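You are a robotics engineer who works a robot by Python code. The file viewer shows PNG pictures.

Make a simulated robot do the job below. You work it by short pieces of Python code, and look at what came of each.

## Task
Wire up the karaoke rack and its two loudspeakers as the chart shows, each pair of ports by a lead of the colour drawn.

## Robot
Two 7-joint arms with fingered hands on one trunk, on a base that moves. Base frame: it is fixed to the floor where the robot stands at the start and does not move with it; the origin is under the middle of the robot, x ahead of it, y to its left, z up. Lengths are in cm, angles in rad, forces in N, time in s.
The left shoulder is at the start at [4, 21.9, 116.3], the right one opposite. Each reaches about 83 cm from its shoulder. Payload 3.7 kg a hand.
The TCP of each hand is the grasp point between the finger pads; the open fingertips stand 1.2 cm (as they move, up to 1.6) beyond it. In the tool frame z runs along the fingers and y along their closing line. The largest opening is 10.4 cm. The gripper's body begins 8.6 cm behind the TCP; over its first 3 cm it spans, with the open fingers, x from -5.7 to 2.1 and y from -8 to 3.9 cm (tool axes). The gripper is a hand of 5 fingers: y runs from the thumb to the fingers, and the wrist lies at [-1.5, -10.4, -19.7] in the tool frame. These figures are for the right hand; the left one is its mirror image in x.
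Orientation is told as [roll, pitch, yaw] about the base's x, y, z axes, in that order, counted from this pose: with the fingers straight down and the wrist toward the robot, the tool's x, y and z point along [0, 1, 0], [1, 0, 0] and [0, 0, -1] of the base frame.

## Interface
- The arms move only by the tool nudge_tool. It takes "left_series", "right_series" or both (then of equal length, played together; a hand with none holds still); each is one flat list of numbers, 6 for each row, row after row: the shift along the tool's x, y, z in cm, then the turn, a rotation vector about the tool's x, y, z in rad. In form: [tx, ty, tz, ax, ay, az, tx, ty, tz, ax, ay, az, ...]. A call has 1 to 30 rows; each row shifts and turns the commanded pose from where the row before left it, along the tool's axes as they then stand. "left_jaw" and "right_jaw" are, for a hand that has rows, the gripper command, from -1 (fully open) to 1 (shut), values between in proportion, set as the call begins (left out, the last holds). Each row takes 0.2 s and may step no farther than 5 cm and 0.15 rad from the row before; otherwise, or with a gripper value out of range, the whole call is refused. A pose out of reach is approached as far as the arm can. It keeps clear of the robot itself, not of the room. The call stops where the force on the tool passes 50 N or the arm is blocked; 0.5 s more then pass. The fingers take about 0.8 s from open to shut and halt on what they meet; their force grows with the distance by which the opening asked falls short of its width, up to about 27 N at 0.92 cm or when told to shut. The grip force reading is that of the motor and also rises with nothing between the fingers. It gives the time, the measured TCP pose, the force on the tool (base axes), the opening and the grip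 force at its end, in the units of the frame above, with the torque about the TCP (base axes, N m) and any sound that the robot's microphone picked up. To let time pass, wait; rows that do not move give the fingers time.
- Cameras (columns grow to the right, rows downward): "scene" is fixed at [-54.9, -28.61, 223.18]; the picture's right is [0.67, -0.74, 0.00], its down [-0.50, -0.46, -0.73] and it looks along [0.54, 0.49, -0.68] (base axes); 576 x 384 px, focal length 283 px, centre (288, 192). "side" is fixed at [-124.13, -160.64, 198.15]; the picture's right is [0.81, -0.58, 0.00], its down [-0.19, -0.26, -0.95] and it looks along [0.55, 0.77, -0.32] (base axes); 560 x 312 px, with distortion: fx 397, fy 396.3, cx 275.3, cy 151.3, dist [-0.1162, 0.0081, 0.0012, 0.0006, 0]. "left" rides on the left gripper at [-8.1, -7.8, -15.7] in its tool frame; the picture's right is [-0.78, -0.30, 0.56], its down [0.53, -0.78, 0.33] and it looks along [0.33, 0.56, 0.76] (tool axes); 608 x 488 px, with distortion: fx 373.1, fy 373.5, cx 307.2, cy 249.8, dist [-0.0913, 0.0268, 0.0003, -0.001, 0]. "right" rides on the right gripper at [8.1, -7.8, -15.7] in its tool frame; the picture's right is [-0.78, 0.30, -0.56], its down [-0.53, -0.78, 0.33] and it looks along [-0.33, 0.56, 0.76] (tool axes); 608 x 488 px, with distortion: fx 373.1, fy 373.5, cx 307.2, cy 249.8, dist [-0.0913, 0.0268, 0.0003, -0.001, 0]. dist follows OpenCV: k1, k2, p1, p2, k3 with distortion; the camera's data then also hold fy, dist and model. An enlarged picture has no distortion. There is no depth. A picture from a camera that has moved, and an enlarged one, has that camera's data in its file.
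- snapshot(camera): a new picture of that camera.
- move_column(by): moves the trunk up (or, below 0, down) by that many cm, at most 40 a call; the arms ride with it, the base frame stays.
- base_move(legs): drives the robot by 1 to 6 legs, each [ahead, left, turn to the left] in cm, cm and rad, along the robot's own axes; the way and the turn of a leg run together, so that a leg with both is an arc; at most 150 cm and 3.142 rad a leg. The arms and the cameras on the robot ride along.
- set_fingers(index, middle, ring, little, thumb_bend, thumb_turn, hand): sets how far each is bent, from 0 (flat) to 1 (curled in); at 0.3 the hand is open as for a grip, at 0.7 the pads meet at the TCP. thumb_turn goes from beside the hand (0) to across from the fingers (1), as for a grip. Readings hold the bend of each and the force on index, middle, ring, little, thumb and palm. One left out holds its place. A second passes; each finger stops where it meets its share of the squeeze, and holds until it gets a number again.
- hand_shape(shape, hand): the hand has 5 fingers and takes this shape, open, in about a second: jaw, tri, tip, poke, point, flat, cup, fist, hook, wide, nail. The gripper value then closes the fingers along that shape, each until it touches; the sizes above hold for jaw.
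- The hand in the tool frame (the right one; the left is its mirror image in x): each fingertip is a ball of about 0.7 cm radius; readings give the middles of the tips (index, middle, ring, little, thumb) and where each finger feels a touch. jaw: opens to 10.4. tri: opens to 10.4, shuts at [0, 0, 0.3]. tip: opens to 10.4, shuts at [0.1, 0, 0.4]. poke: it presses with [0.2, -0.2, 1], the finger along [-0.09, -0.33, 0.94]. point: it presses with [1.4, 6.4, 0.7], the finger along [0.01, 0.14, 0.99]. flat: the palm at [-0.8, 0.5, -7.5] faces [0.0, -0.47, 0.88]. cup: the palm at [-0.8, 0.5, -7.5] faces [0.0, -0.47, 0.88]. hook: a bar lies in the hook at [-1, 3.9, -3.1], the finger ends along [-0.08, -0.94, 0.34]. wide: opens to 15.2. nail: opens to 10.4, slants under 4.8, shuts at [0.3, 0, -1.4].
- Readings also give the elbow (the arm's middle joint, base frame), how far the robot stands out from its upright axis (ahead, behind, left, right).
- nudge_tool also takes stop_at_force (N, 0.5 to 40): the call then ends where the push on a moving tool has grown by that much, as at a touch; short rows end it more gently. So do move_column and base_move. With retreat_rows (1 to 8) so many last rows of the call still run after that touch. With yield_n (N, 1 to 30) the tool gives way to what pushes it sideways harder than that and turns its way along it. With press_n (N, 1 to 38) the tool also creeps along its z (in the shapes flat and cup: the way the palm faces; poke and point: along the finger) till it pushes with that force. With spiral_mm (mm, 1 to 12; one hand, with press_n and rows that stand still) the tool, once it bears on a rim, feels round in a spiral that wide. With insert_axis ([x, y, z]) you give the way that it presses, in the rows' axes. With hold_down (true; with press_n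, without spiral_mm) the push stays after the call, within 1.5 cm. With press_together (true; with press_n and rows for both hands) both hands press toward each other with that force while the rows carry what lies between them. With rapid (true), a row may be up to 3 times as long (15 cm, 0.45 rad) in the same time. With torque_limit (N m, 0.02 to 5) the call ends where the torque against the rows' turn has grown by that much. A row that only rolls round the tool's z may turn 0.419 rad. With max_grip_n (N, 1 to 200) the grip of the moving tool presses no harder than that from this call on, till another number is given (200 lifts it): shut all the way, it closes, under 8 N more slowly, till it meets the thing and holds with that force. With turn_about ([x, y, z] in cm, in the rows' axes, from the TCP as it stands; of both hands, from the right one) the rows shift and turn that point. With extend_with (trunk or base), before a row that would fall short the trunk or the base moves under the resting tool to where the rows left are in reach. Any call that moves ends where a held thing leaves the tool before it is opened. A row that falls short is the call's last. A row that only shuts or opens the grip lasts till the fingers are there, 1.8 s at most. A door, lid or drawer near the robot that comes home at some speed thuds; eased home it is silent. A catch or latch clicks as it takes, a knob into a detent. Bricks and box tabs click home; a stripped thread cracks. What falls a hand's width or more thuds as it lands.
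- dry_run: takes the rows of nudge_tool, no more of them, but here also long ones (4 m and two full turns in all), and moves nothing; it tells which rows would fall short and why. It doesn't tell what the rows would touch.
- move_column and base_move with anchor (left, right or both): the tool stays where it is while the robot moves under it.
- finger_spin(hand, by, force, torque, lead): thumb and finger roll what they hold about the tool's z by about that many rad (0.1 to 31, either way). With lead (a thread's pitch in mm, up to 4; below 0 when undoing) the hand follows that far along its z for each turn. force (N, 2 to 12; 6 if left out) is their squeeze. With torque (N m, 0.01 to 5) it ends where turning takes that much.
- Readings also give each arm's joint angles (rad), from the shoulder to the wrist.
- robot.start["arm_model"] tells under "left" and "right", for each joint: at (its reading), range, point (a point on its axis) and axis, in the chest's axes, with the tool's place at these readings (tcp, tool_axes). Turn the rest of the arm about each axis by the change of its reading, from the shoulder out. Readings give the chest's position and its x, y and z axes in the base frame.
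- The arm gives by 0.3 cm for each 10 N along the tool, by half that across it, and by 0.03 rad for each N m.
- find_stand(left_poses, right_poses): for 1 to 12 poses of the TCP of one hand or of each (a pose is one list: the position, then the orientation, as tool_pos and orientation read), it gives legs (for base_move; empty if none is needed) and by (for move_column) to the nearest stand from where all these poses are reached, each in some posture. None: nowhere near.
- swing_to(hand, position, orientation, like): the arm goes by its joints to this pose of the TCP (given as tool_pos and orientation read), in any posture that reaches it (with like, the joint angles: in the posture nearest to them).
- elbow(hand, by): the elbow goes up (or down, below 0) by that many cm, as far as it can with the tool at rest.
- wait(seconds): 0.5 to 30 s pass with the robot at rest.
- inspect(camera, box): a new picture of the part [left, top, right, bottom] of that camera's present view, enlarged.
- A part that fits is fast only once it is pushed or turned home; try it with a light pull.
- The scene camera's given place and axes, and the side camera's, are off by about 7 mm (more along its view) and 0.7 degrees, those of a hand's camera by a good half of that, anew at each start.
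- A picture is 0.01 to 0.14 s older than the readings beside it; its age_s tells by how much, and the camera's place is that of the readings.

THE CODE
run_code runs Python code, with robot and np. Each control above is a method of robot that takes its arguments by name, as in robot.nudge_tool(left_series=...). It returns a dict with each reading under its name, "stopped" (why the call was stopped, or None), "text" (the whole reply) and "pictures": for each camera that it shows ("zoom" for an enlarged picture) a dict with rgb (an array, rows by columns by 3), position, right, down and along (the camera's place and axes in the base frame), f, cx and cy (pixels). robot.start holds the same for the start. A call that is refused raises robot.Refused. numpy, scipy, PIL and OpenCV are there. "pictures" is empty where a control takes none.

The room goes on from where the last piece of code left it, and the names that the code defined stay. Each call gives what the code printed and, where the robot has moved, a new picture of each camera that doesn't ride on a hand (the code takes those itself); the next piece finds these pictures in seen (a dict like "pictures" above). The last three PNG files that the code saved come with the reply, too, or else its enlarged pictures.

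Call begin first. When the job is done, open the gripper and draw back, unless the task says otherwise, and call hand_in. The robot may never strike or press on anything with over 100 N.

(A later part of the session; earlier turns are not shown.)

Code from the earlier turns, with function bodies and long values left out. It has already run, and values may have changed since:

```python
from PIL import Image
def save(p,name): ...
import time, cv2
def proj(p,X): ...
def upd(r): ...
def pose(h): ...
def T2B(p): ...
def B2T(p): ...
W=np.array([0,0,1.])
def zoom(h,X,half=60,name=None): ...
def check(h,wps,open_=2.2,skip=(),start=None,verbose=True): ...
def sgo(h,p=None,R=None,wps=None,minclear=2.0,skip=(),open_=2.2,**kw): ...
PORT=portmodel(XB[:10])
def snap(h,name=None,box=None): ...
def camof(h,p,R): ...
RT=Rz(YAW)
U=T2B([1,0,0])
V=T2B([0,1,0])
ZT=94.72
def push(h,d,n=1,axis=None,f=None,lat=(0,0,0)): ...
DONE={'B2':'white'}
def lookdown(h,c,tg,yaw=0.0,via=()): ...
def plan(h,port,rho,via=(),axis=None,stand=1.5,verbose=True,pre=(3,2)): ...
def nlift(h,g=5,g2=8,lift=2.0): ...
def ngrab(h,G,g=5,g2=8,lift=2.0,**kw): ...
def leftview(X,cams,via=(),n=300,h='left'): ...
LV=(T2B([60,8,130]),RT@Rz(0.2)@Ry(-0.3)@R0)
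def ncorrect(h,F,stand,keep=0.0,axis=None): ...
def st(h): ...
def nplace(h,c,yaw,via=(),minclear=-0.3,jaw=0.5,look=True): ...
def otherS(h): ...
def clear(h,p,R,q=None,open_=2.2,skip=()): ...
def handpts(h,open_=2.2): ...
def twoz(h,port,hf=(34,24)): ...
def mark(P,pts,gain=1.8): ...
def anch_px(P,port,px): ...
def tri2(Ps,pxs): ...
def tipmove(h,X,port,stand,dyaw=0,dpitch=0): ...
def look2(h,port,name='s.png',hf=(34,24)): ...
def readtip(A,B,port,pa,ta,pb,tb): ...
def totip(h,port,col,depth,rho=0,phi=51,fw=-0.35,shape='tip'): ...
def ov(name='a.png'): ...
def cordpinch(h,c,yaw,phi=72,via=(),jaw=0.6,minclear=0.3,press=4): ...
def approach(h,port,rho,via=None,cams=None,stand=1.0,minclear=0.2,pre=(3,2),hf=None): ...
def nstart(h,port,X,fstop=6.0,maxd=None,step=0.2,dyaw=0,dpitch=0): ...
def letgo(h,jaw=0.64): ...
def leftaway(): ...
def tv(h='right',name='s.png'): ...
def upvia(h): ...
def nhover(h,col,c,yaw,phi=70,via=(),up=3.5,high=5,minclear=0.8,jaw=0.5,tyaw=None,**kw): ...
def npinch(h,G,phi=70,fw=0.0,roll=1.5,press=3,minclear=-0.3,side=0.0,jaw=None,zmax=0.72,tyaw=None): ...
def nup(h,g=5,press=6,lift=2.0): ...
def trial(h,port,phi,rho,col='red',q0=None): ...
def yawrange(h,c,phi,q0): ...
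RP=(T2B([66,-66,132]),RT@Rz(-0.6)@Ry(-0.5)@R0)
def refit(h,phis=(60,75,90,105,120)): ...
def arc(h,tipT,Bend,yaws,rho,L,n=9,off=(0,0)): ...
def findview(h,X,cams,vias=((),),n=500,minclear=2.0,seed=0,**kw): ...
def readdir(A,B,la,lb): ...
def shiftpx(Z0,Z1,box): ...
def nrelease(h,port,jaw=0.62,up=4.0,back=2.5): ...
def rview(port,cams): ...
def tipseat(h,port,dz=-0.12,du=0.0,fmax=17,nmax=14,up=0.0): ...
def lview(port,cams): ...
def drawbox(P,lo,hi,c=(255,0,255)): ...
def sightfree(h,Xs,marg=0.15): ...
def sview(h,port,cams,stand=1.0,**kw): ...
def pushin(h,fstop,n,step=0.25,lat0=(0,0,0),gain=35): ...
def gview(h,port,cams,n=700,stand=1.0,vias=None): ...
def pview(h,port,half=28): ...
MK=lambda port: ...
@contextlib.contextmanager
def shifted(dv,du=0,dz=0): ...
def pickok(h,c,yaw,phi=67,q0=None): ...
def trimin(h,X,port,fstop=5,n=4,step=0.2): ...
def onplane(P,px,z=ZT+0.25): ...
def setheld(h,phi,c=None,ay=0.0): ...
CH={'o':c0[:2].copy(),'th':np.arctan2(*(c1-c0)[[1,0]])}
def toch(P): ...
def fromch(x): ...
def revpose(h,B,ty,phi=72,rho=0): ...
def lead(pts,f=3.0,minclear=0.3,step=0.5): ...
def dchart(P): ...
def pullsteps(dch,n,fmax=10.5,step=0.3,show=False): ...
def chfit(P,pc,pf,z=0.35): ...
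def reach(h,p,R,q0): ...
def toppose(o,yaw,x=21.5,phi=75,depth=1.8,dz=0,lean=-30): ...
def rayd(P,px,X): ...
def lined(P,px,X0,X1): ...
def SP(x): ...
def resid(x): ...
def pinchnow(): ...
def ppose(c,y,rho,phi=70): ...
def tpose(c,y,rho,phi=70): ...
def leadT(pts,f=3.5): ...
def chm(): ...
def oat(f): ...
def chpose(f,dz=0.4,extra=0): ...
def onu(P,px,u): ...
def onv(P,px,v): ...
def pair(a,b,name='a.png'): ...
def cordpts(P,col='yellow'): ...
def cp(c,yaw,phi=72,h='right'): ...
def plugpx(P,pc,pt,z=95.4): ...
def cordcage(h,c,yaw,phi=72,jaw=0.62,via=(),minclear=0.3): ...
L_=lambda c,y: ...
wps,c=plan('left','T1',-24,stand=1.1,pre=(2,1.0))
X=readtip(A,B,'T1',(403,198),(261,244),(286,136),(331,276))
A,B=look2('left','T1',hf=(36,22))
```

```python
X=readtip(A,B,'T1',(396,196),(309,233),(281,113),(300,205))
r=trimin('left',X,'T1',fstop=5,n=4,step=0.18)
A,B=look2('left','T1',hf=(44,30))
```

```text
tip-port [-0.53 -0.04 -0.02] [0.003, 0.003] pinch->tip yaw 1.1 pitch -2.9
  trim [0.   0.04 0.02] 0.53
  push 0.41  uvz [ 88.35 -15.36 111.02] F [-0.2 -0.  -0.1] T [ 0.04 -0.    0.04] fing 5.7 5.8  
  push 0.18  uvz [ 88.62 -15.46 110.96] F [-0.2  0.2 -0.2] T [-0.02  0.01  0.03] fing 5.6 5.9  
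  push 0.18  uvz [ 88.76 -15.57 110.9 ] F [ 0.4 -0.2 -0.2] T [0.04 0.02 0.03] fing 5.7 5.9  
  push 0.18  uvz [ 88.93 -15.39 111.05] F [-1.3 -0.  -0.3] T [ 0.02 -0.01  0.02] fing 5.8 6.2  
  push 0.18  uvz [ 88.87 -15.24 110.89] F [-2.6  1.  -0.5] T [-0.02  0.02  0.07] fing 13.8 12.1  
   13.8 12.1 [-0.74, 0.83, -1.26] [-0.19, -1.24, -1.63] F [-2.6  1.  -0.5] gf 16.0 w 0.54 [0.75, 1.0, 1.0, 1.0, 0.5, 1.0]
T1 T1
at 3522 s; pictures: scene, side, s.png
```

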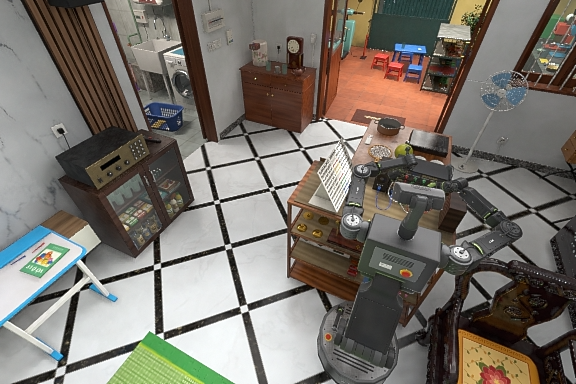

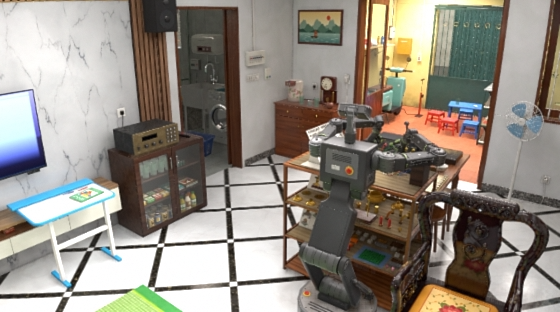

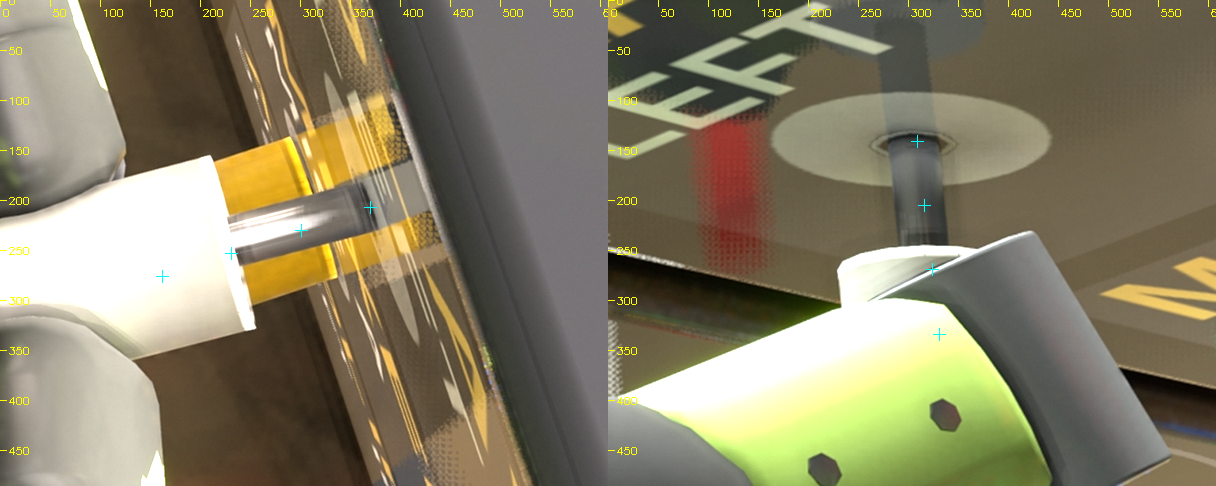

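```python
r=upd(robot.wait(seconds=1.0)); st('left')
r=pushin('left',13,9,step=0.2)
A,B=look2('left','T1',hf=(50,40))
```

```text
6.1 7.0 [-0.39, 0.92, -1.32] [-0.31, -1.37, -1.55] F [-0.6 -0.3  0.3] gf 7.4 w 0.52 [0.75, 1.0, 1.0, 1.0, 0.5, 1.0]
  push 0.20  uvz [ 89.14 -15.12 110.78] F [-3.6  0.6 -1. ] T [-0.05  0.01  0.09] fing 16.0 13.5  
   16.0 13.5 [-1.0, 1.01, -1.31] [-0.3, -1.17, -1.68] F [-3.6  0.6 -1. ] gf 15.6 w 0.53 [0.74, 1.0, 1.0, 1.0, 0.5, 1.0]
None T1
at 3524 s; pictures: scene, side, s.png
```

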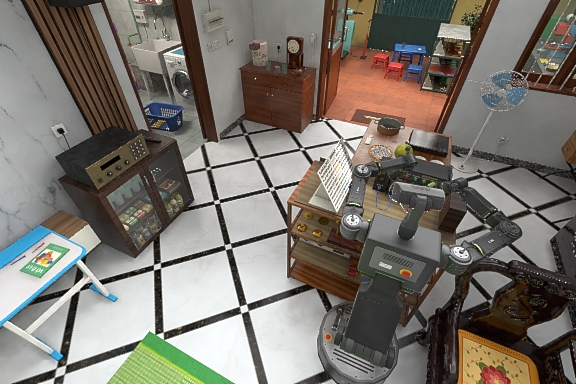

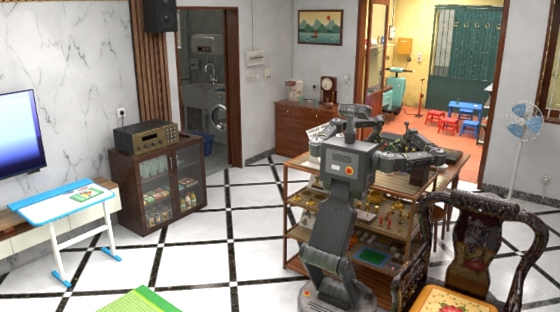

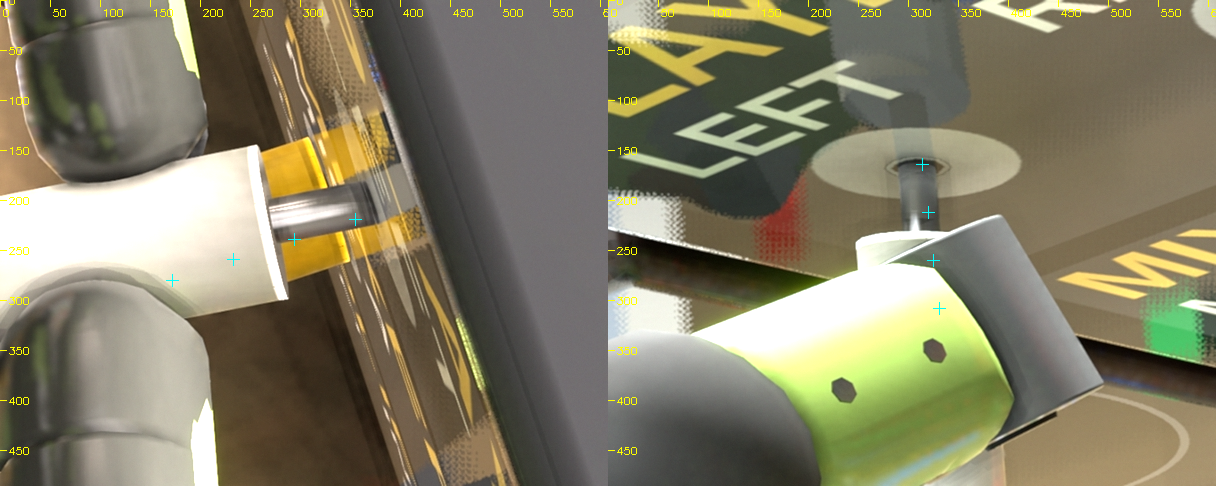

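```python
r=upd(robot.wait(seconds=1.0)); st('left')
r=pushin('left',13,9,step=0.26,lat0=-V*0.04)
A,B=look2('left','T1',hf=(50,40))
```

```text
6.2 7.7 [-0.4, 0.82, -1.27] [-0.3, -1.29, -1.59] F [-0.2 -1.2  0.1] gf 7.0 w 0.52 [0.75, 1.0, 1.0, 1.0, 0.5, 1.0]
  push 0.26  uvz [ 89.39 -15.37 110.81] F [-4.1  1.3 -1.2] T [0.01 0.02 0.07] fing 14.3 12.6  
  push 0.26  uvz [ 89.58 -15.29 110.97] F [-8.1  1.5 -1.2] T [-0.02 -0.09  0.09] fing 15.4 13.9  
  push 0.26  uvz [ 89.71 -15.36 110.98] F [-10.    0.7  -1. ] T [-0.01 -0.07  0.03] fing 15.2 13.9  
  push 0.26  uvz [ 89.97 -15.45 110.96] F [-9.9 -0.  -0.1] T [-0.   -0.04  0.04] fing 14.6 14.3  
  push 0.26  uvz [ 90.09 -15.29 110.99] F [-9.8  0.5 -0.7] T [-0.03 -0.05  0.03] fing 14.9 14.1 ['heard: snap'] 
   14.9 14.1 [-0.56, 0.92, -1.32] [-0.54, -1.38, -1.46] F [-9.8  0.5 -0.7] gf 16.0 w 0.55 [0.75, 1.0, 1.0, 1.0, 0.5, 1.0]
None None
at 3531 s; pictures: scene, side, s.png
```

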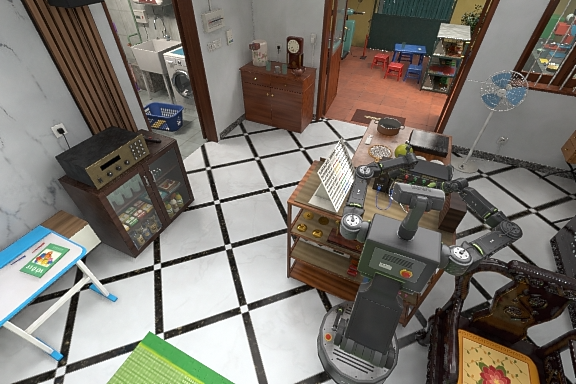

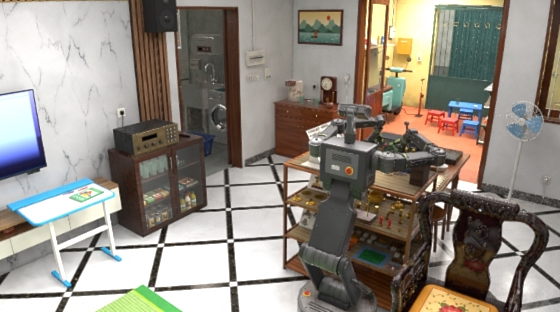

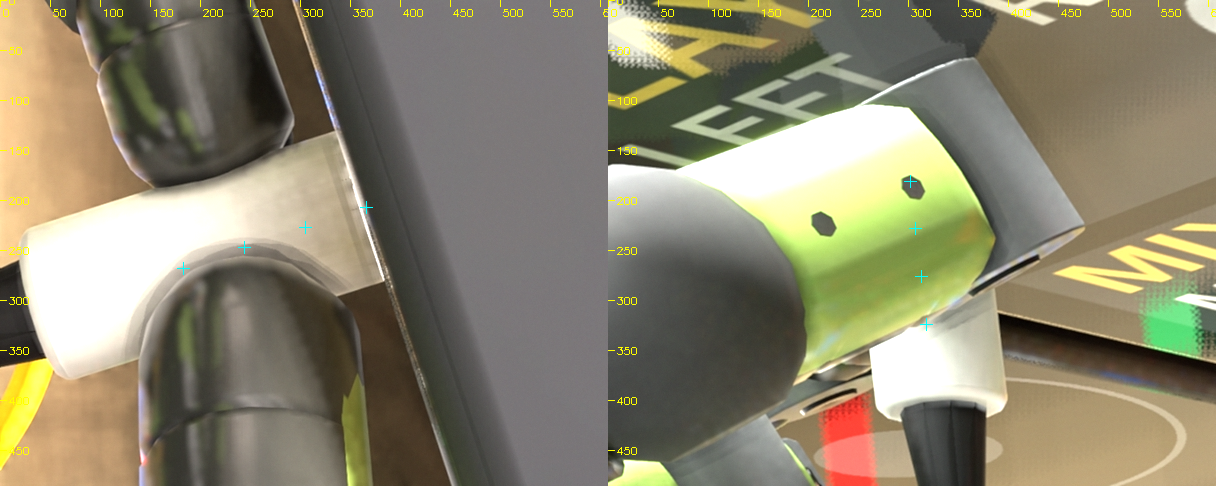

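```python
r=push('left',0.1)
p,R=pose('right'); sgo('right',p+W*8-V*12-U*5,R,skip=('tips',))
nrelease('left','T1',jaw=0.64)
Pl,Pr=ov()
Pl2=lookdown('left',[58,-6,128.],[84,-8,102],0.1); save(Pl2,'b.png'); save(zoom('left',T2B([86,-25,105]),190),'c.png'); print(DONE,len(DONE))
```

```text
push 0.10  uvz [ 90.09 -15.29 110.98] F [-11.2   0.7   0. ] T [-0.03 -0.09  0.07] fing 15.0 14.9  
right t=3533.6 stop: None uvz [ 74.03 -39.21 122.29] F(uvz) [-0.01  0.32 -0.5 ] w 2.36 gf 0.0 q [ 1.67  1.06 -1.24  1.74 -1.24  1.24 -1.56]
  pull test 3.1 N 11.8
{'B2': 'white', 'SR': 'blue', 'B6': 'blue', 'B5': 'green', 'B4': 'green', 'B3': 'red', 'SL': 'blue', 'B1': 'blue', 'M6': 'red', 'M5': 'white', 'M3': 'white', 'M4': 'red', 'M2': 'yellow', 'M1': 'yellow', 'T5': 'yellow', 'T6': 'yellow', 'T4': 'green', 'T3': 'green', 'T2': 'red', 'T1': 'white'} 20
at 3550 s; pictures: scene, side, a.png, b.png, c.png
```

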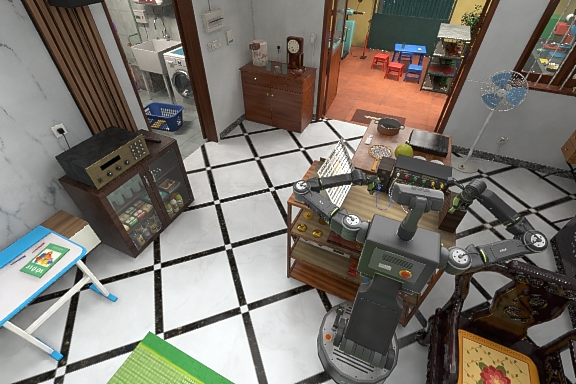

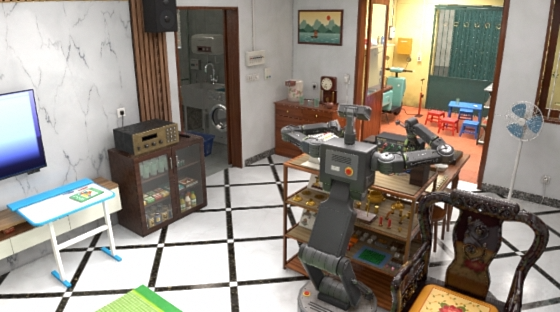

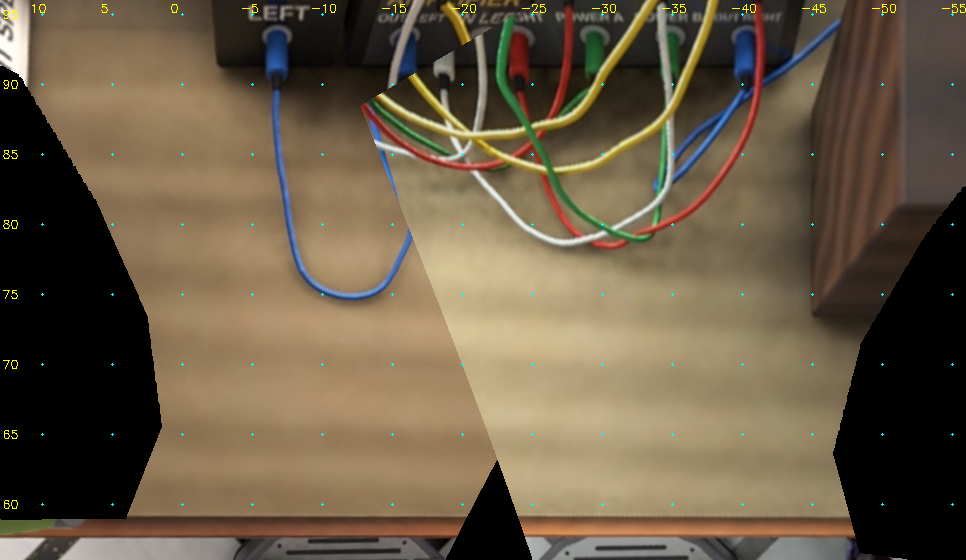

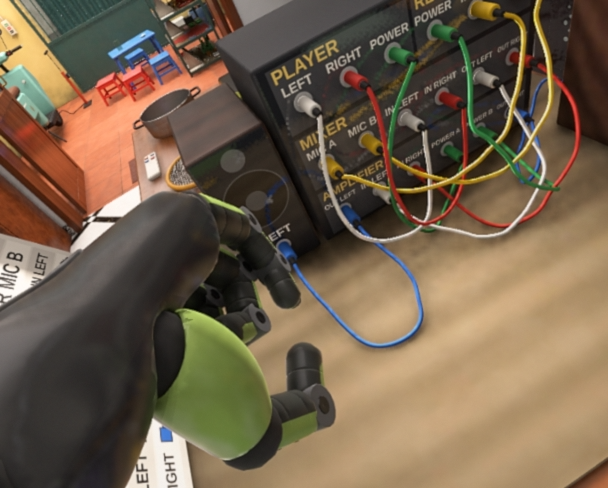

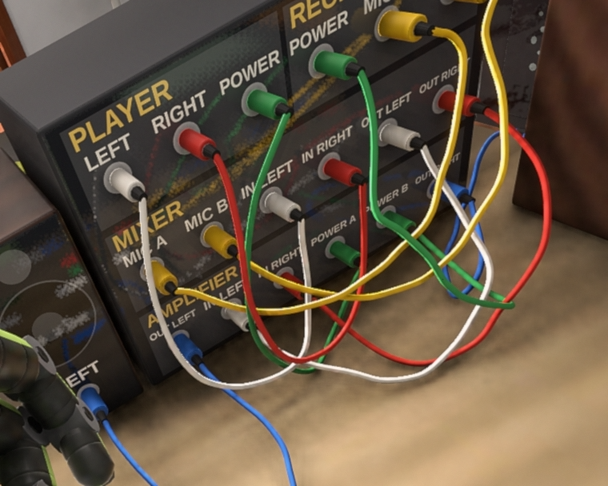

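```python
ok=findview('left',T2B([82,19.5,108]),[[76,-16,128],[72,-14,126],[80,-18,130],[70,-18,130]],vias=((),[(T2B([66,-6,124]),None)]),n=600)
P=snap('left'); save(P,'a.png')
Z1=zoom('left',T2B([71,19.5,108]),190); Z2=zoom('left',T2B([92,19.5,108]),190); pair(Z1['rgb'],Z2['rgb'],'b.png')
```

```text
candidates 77
  cam [ 70.94 -15.02 128.1 ] tcp [ 80.33   0.46 122.33]
at 3553 s; pictures: scene, side, a.png, b.png
```

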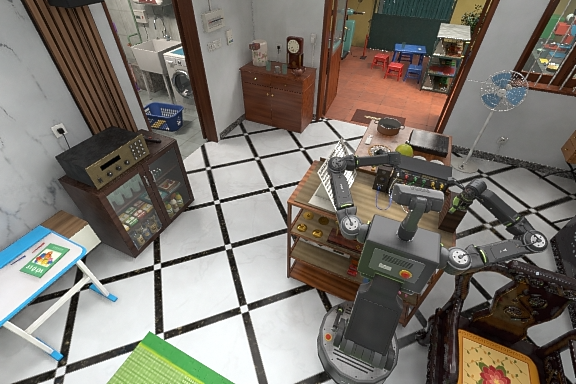

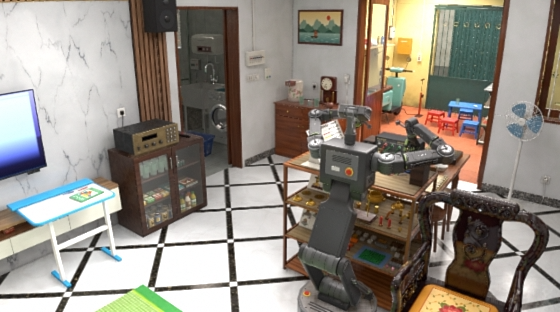

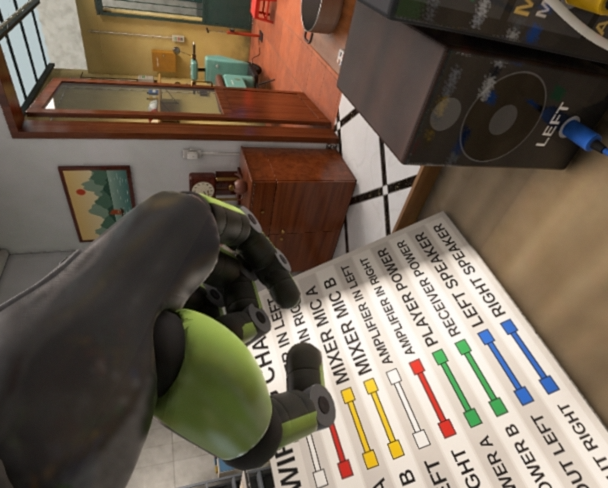

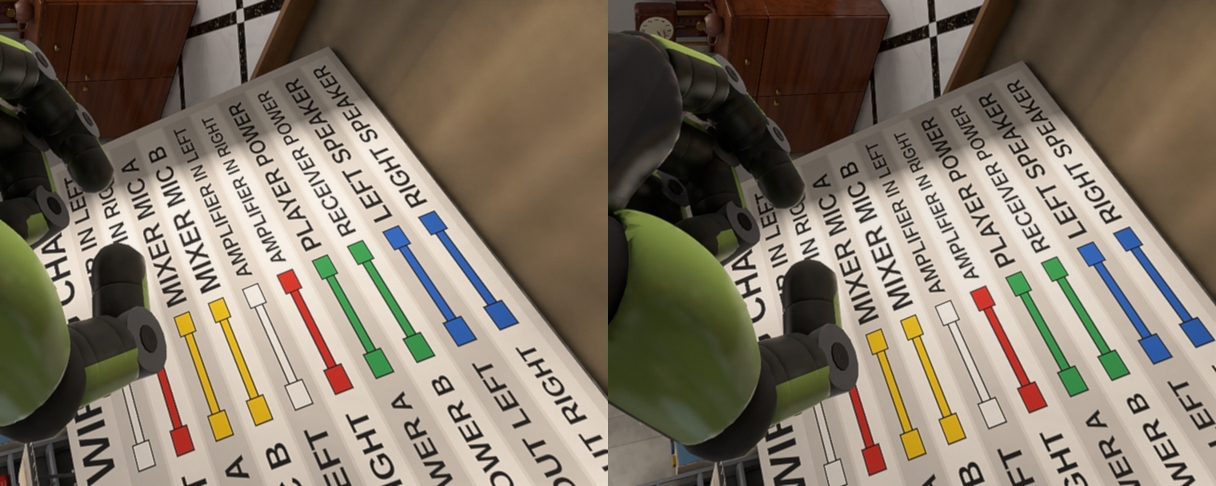

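```python
sgo('left',wps=[(T2B([68,2,128]),LV[1]),(T2B([58,22,140]),LV[1])])
ok=findview('right',T2B([82,19.5,108]),[[72,-30,130],[68,-30,128],[76,-32,132],[66,-34,130]],vias=((),[(T2B([66,-36,126]),None)]),n=600)
P=snap('right'); 
# rectify the board
Wd,Hd=1290,920; xs,ys=np.meshgrid(np.linspace(0,43,Wd),np.linspace(30.6,0,Hd))
def boardimg(P):
    c,s=np.cos(CH['th']),np.sin(CH['th']); y=ys*0.5; z=ys*0.866
    T=np.stack([CH['o'][0]+xs*c-y*s,CH['o'][1]+xs*s+y*c,ZT+z],-1).reshape(-1,3); Bp=T@RT.T
    uv=np.array(proj(P,Bp)); uv=uv if uv.shape[-1]==2 else uv.T
    return cv2.remap(np.asarray(P['rgb']).astype(np.uint8),uv[:,0].reshape(Hd,Wd).astype(np.float32),uv[:,1].reshape(Hd,Wd).astype(np.float32),cv2.INTER_CUBIC)
save(P,'a.png'); Image.fromarray(boardimg(P)).save('b.png')
```

```text
left t=3557.0 stop: None uvz [ 58.13  22.07 140.17] F(uvz) [-0.35 -0.1   0.2 ] w 1.9 gf 0.1 q [ 2.38  1.33 -1.14  1.73 -1.7   1.94 -2.68]
  candidates 400
  cam [ 64.97 -33.35 131.21] tcp [ 67.6  -26.84 113.78]
at 3560 s; pictures: scene, side, a.png, b.png
```

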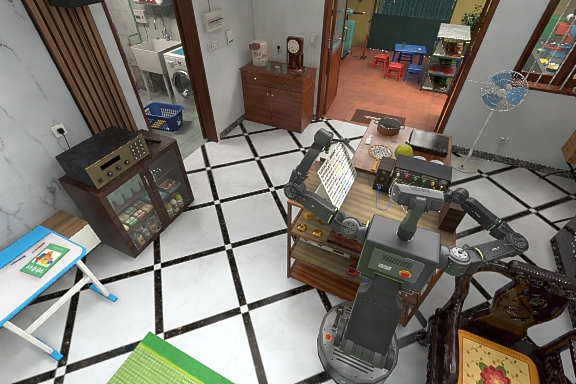

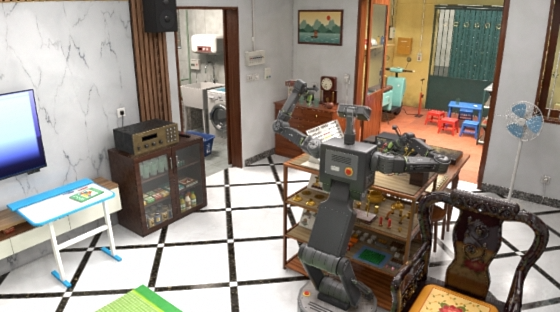

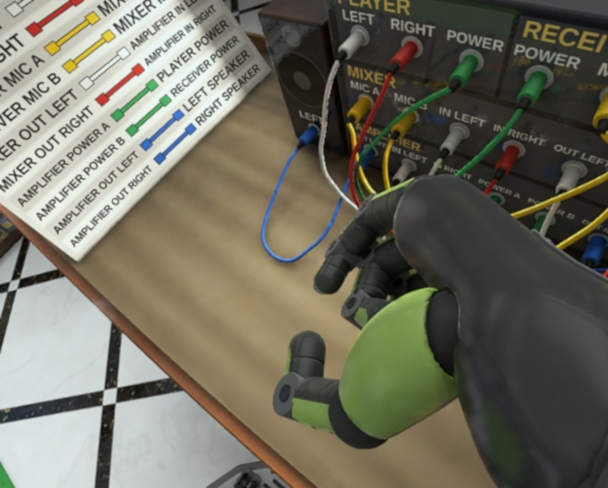

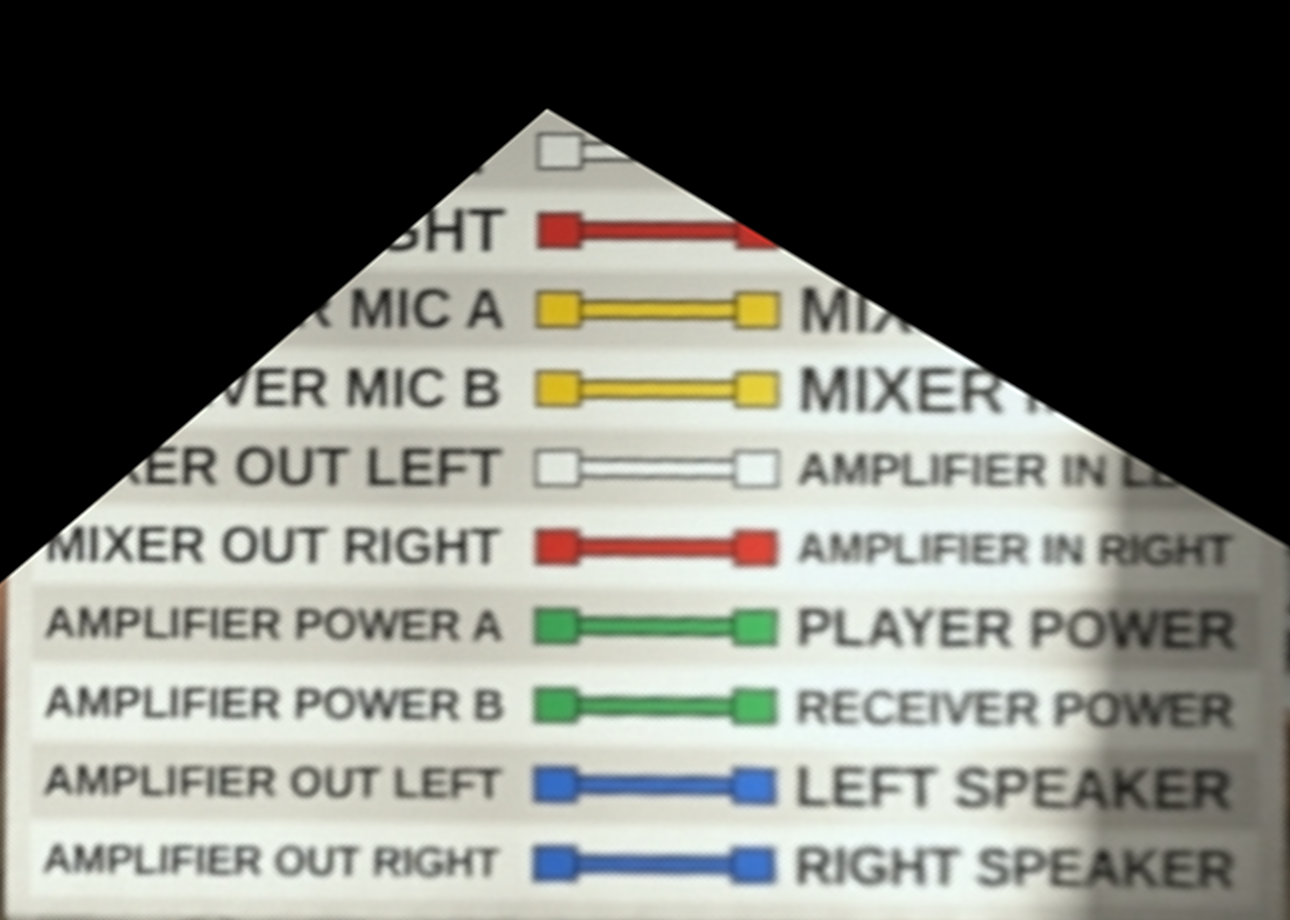

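```python
Pc=lookdown('right',[62,-36,130.],[84,-6,100],0.0); Image.fromarray(boardimg(Pc)).resize((860,613)).save('a.png')
def seats(h,ports,half=22):
    out=[]
    for k in ports:
        Z=zoom(h,PORT[k]-U*0.8,half); im=cv2.resize(np.clip(np.asarray(Z['rgb']).astype(float)*1.3,0,255).astype(np.uint8),(304,243)); cv2.putText(im,k,(5,22),0,0.7,(0,255,255),2); out.append(im)
    while len(out)%4: out.append(np.zeros_like(out[0]))
    return np.vstack([np.hstack(out[i:i+4]) for i in range(0,len(out),4)])
sgo('right',T2B([66,-52,128]),RP[1])
ok=findview('left',PORT['M3']-U*1,[[85,-6,134],[84,-8,136],[86,-4,132]],vias=((),[(T2B([68,2,130]),None)]),n=800)
save(snap('left'),'b.png')
```

```text
right t=3564.9 stop: None uvz [ 65.7  -52.05 128.23] F(uvz) [ 0.57  0.14 -0.3 ] w 2.36 gf 0.1 q [ 2.32  1.02 -1.59  2.34 -2.03  2.02 -1.54]
  candidates 223
  cam [ 81.12  -7.36 136.56] tcp [ 80.05  -5.03 117.74]
at 3569 s; pictures: scene, side, a.png, b.png
```

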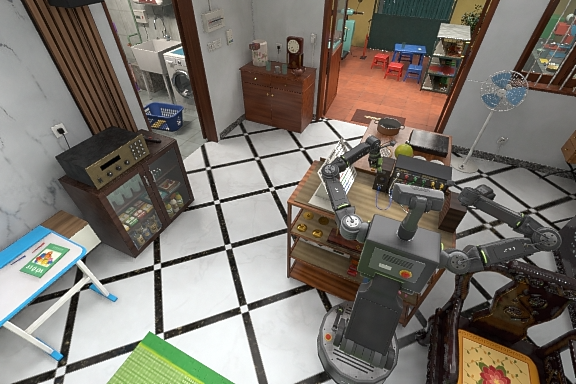

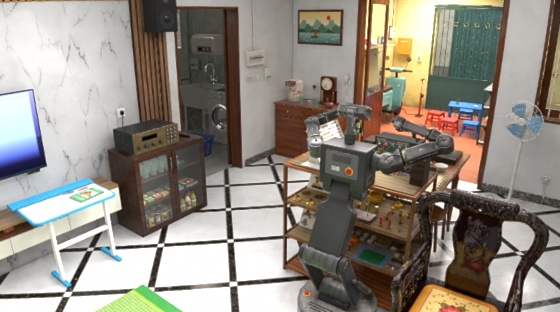

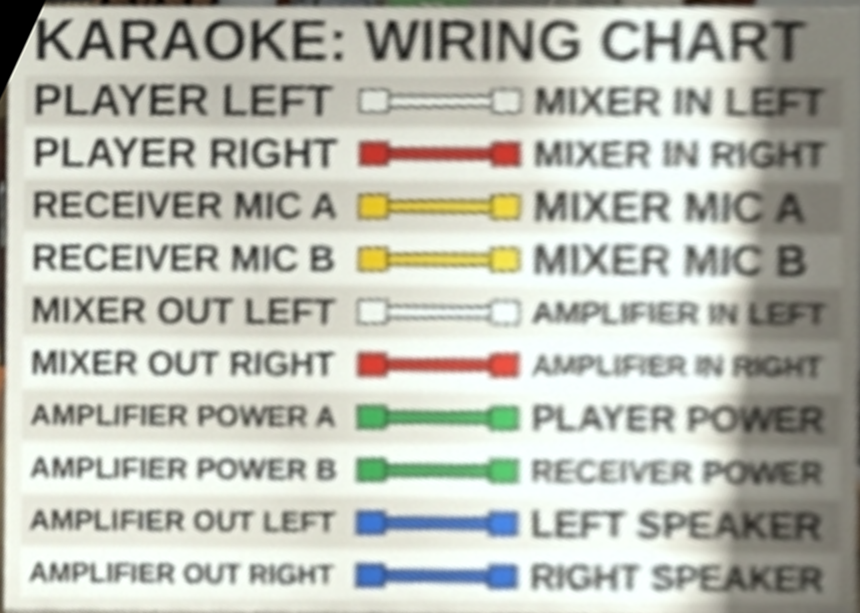

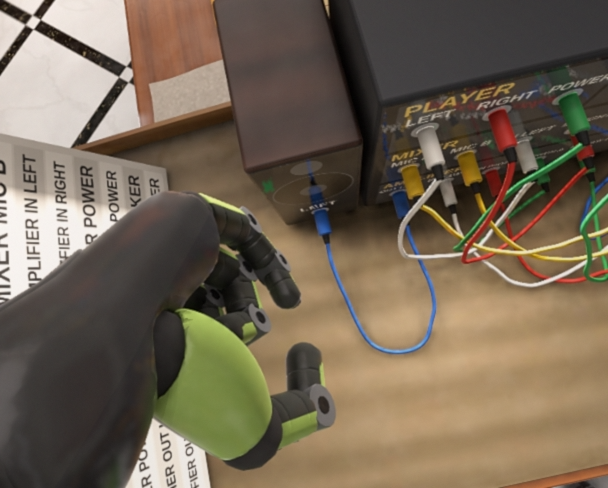

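```python
p,R=pose('left'); sgo('left',p+U*5.5-V*14+W*3,R); upd(robot.wait(seconds=0.5))
P=snap('left'); save(P,'a.png')
Z1=zoom('left',PORT['M2']-U*1,95); Z2=zoom('left',PORT['M5']-U*1,95)
Image.fromarray(np.clip(np.asarray(Z1['rgb'])*1.3,0,255).astype(np.uint8)).resize((1216,974),Image.BICUBIC).save('b.png')
Image.fromarray(np.clip(np.asarray(Z2['rgb'])*1.3,0,255).astype(np.uint8)).resize((1216,974),Image.BICUBIC).save('c.png')
```

```text
left t=3570.1 stop: None uvz [ 85.72 -18.94 120.47] F(uvz) [-0.01  0.63 -0.8 ] w 1.9 gf 0.1 q [ 1.86  0.19 -1.43  0.8  -1.47  1.52 -2.18]
at 3571 s; pictures: scene, side, a.png, b.png, c.png
```

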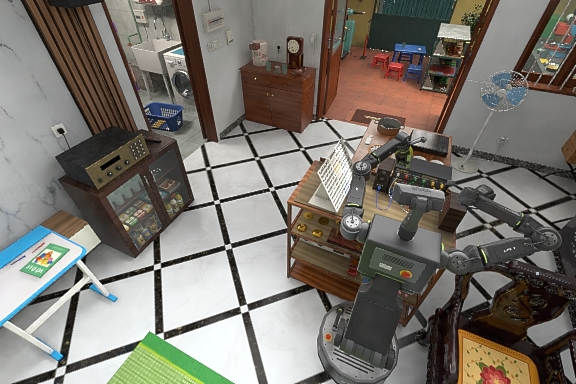

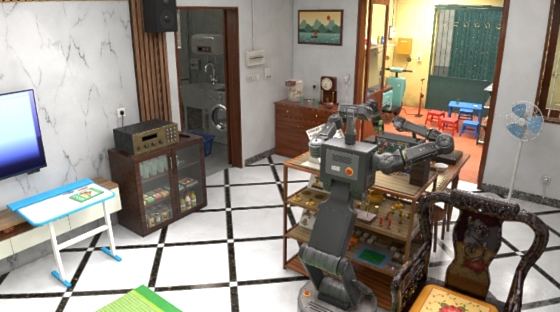

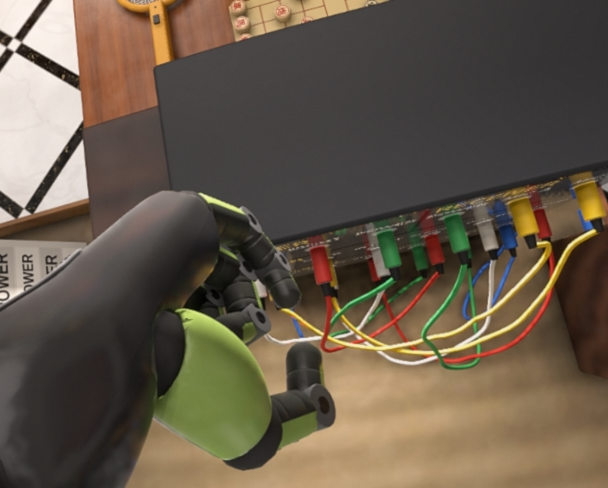

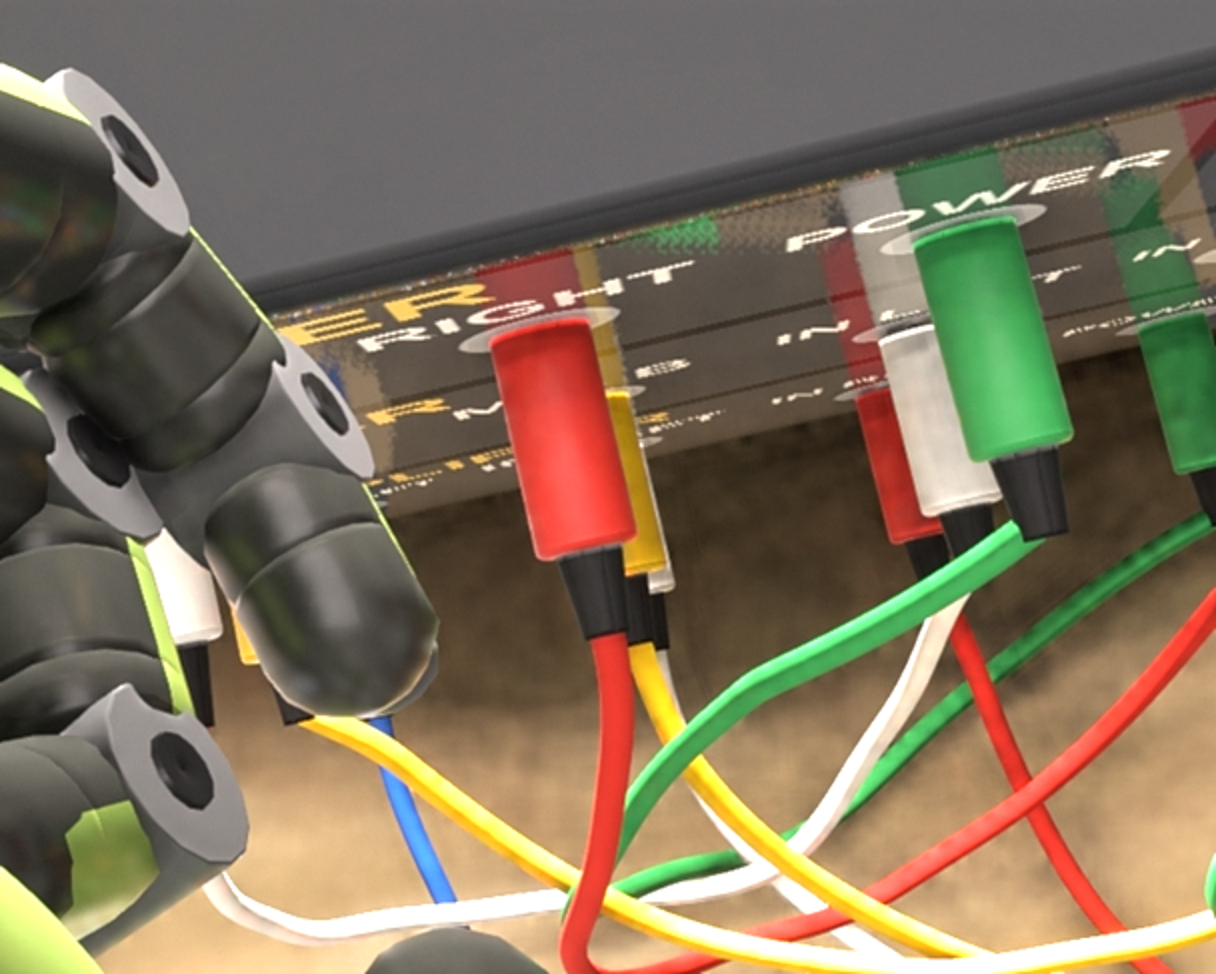

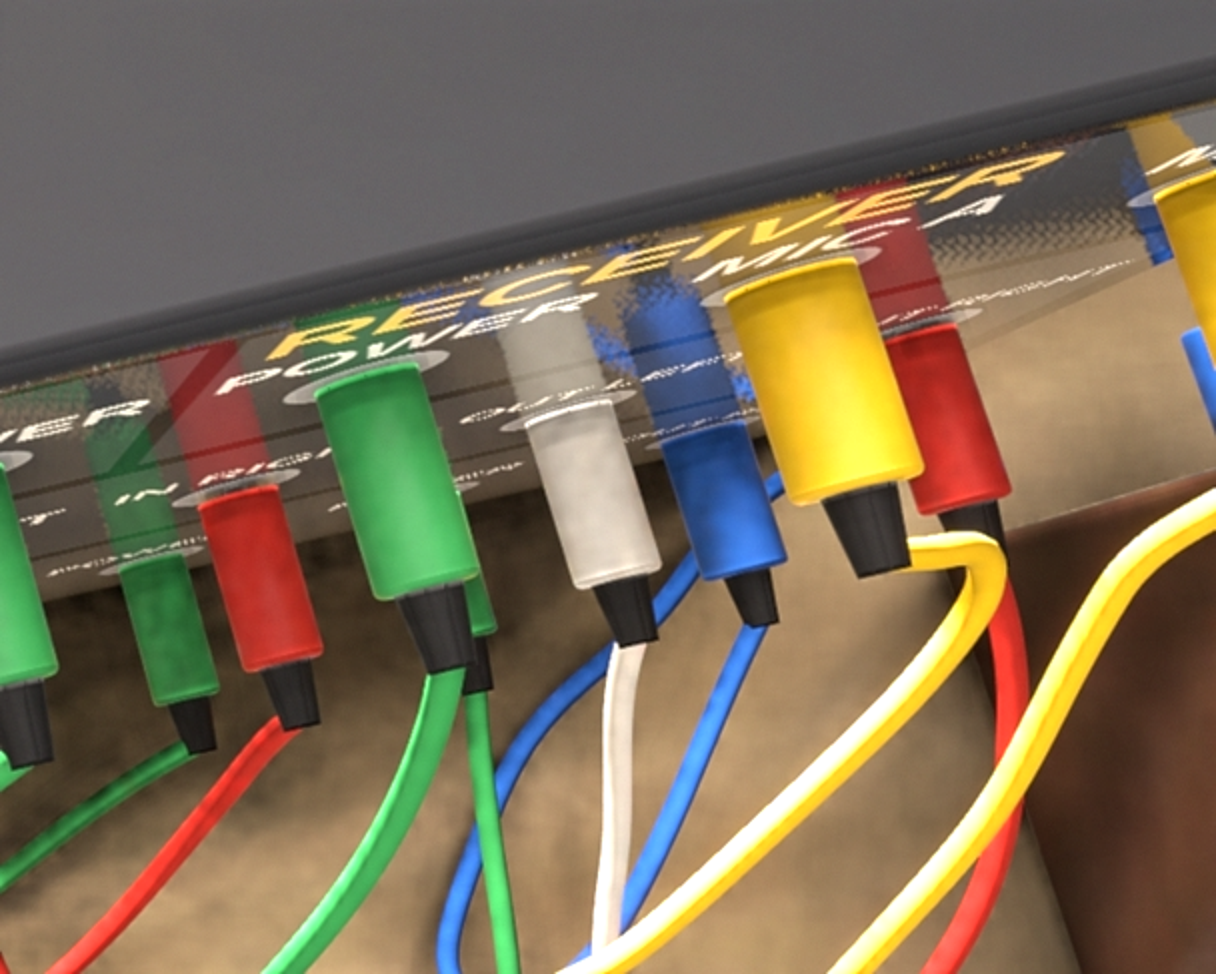

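```python
p,R=pose('left'); sgo('left',p+V*13+W*1,R); upd(robot.wait(seconds=0.5))
im1=seats('left',['SL','T1','M1','B1','T2','M2','B2','B3'],half=26)
sgo('left',wps=[(T2B([70,2,130]),LV[1]),(T2B([60,14,136]),LV[1])])
Image.fromarray(im1).save('a.png')
print(B2T(PORT['SR']))
ok=findview('right',T2B([90,-43,100]),[[88,-44,138],[86,-46,136],[90,-48,138],[87,-52,136]],vias=((),[(T2B([74,-50,128]),None)]),n=900)
P=snap('right'); save(P,'b.png')
Image.fromarray(seats('right',['SR','T6','M6','B6','M5','B5','B4','M4'],half=26)).save('c.png')
```

```text
left t=3572.5 stop: None uvz [ 85.4   -5.97 121.62] F(uvz) [-0.17 -0.89  0.  ] w 1.9 gf 0.1 q [ 1.86  0.44 -1.41  0.85 -1.46  1.59 -2.37]
left t=3576.4 stop: None uvz [ 60.09  13.71 135.96] F(uvz) [-0.55 -0.77  0.2 ] w 1.9 gf 0.0 q [ 2.36  1.3  -1.25  2.   -1.65  1.84 -2.36]
[ 82.06 -40.17  97.86]
  candidates 364
  cam [ 82.4  -47.38 138.67] tcp [ 84.06 -51.19 120.34]
at 3580 s; pictures: scene, side, a.png, b.png, c.png
```

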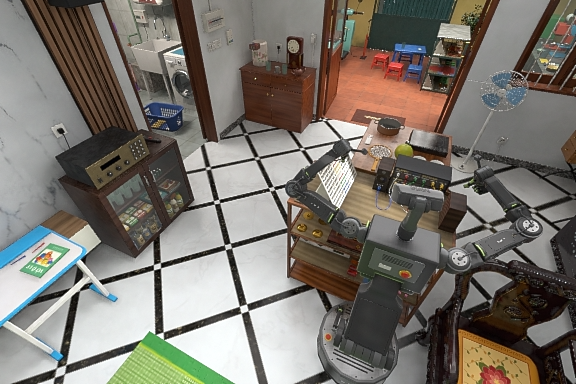

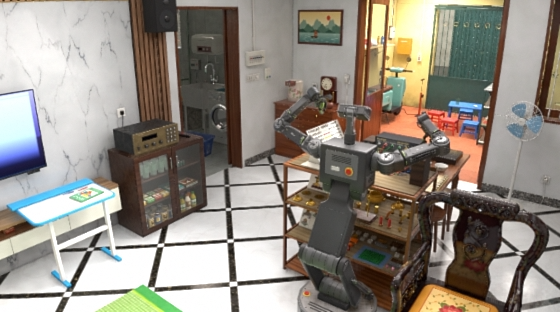

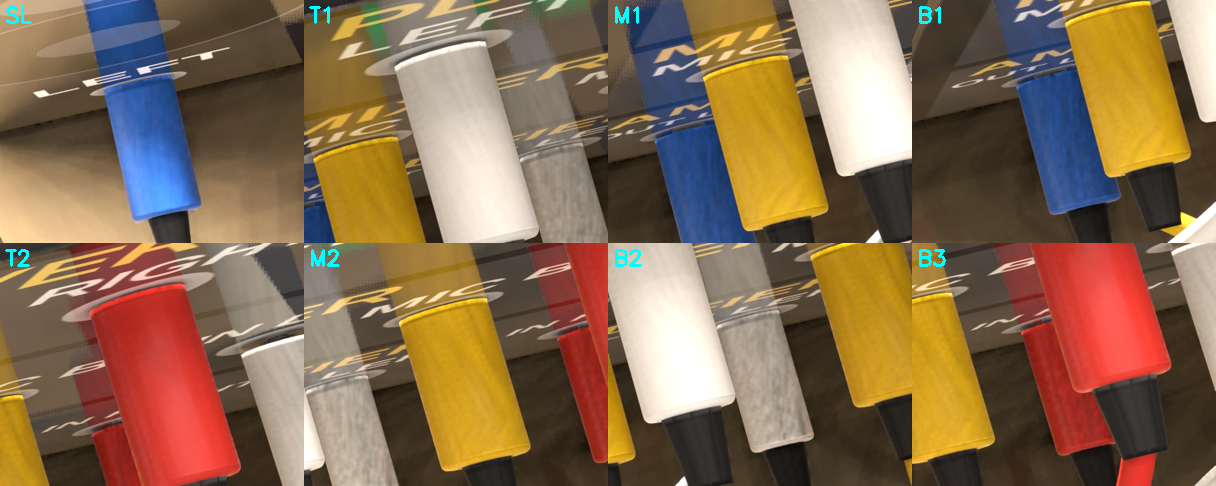

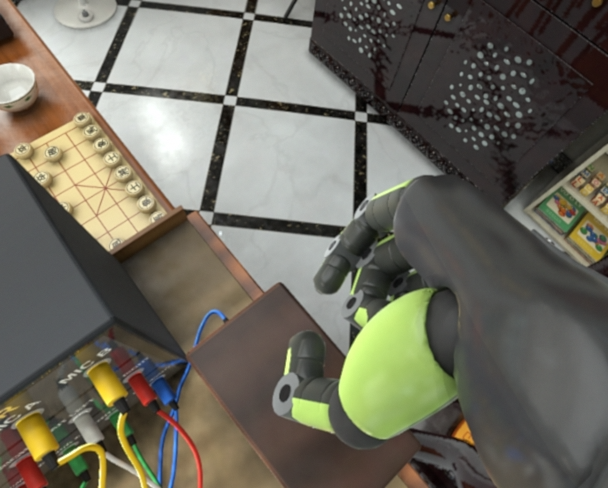

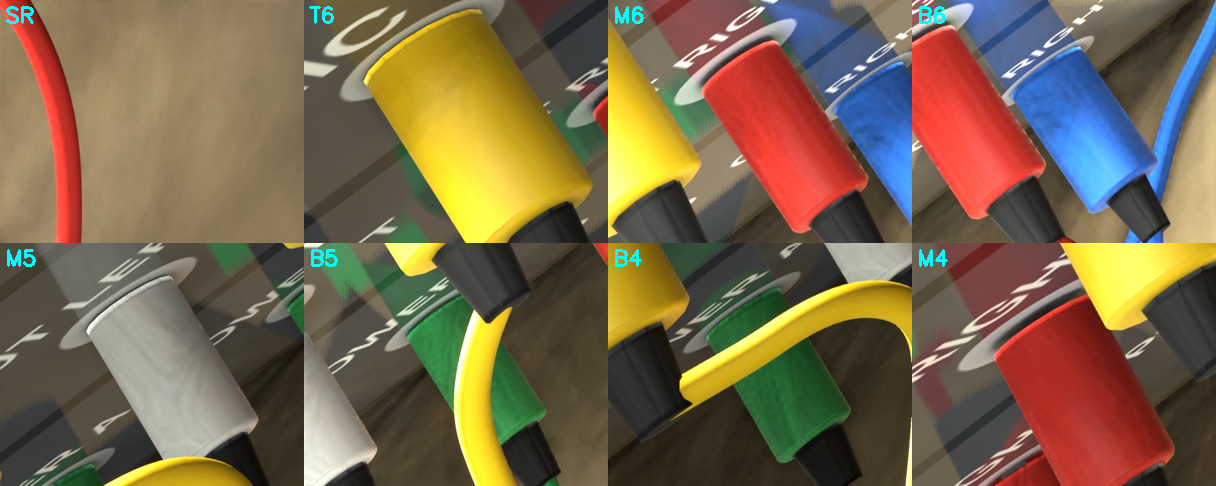

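```python
p,R=pose('right'); cam=B2T(camof('right',p,R)[0]); print(cam)
def camto(h,c,tg=None):
    p,R=pose(h); cam=camof(h,p,R)[0]; d=T2B(c)-cam
    c_=check(h,[(p+d,R)],verbose=True); return p+d,R
p1,R1=camto('right',[92,-47,137]); sgo('right',p1,R1); upd(robot.wait(seconds=0.5))
Zs=zoom('right',T2B([90.5,-49,98]),40); pair(snap('right')['rgb'],np.clip(np.asarray(Zs['rgb'])*1.4,0,255),'a.png')
```

```text
[ 82.4  -47.38 138.67]
check right clear (5.8, 'rack', 'hand', 10) margin 0.55 err 0.00 q [ 1.91  0.6  -1.69  1.06 -1.84  1.36 -1.42]
right t=3580.7 stop: None uvz [ 93.71 -50.6  118.64] F(uvz) [ 0.29 -0.4  -0.4 ] w 2.36 gf 0.0 q [ 1.91  0.61 -1.69  1.08 -1.83  1.36 -1.42]
at 3581 s; pictures: scene, side, a.png
```

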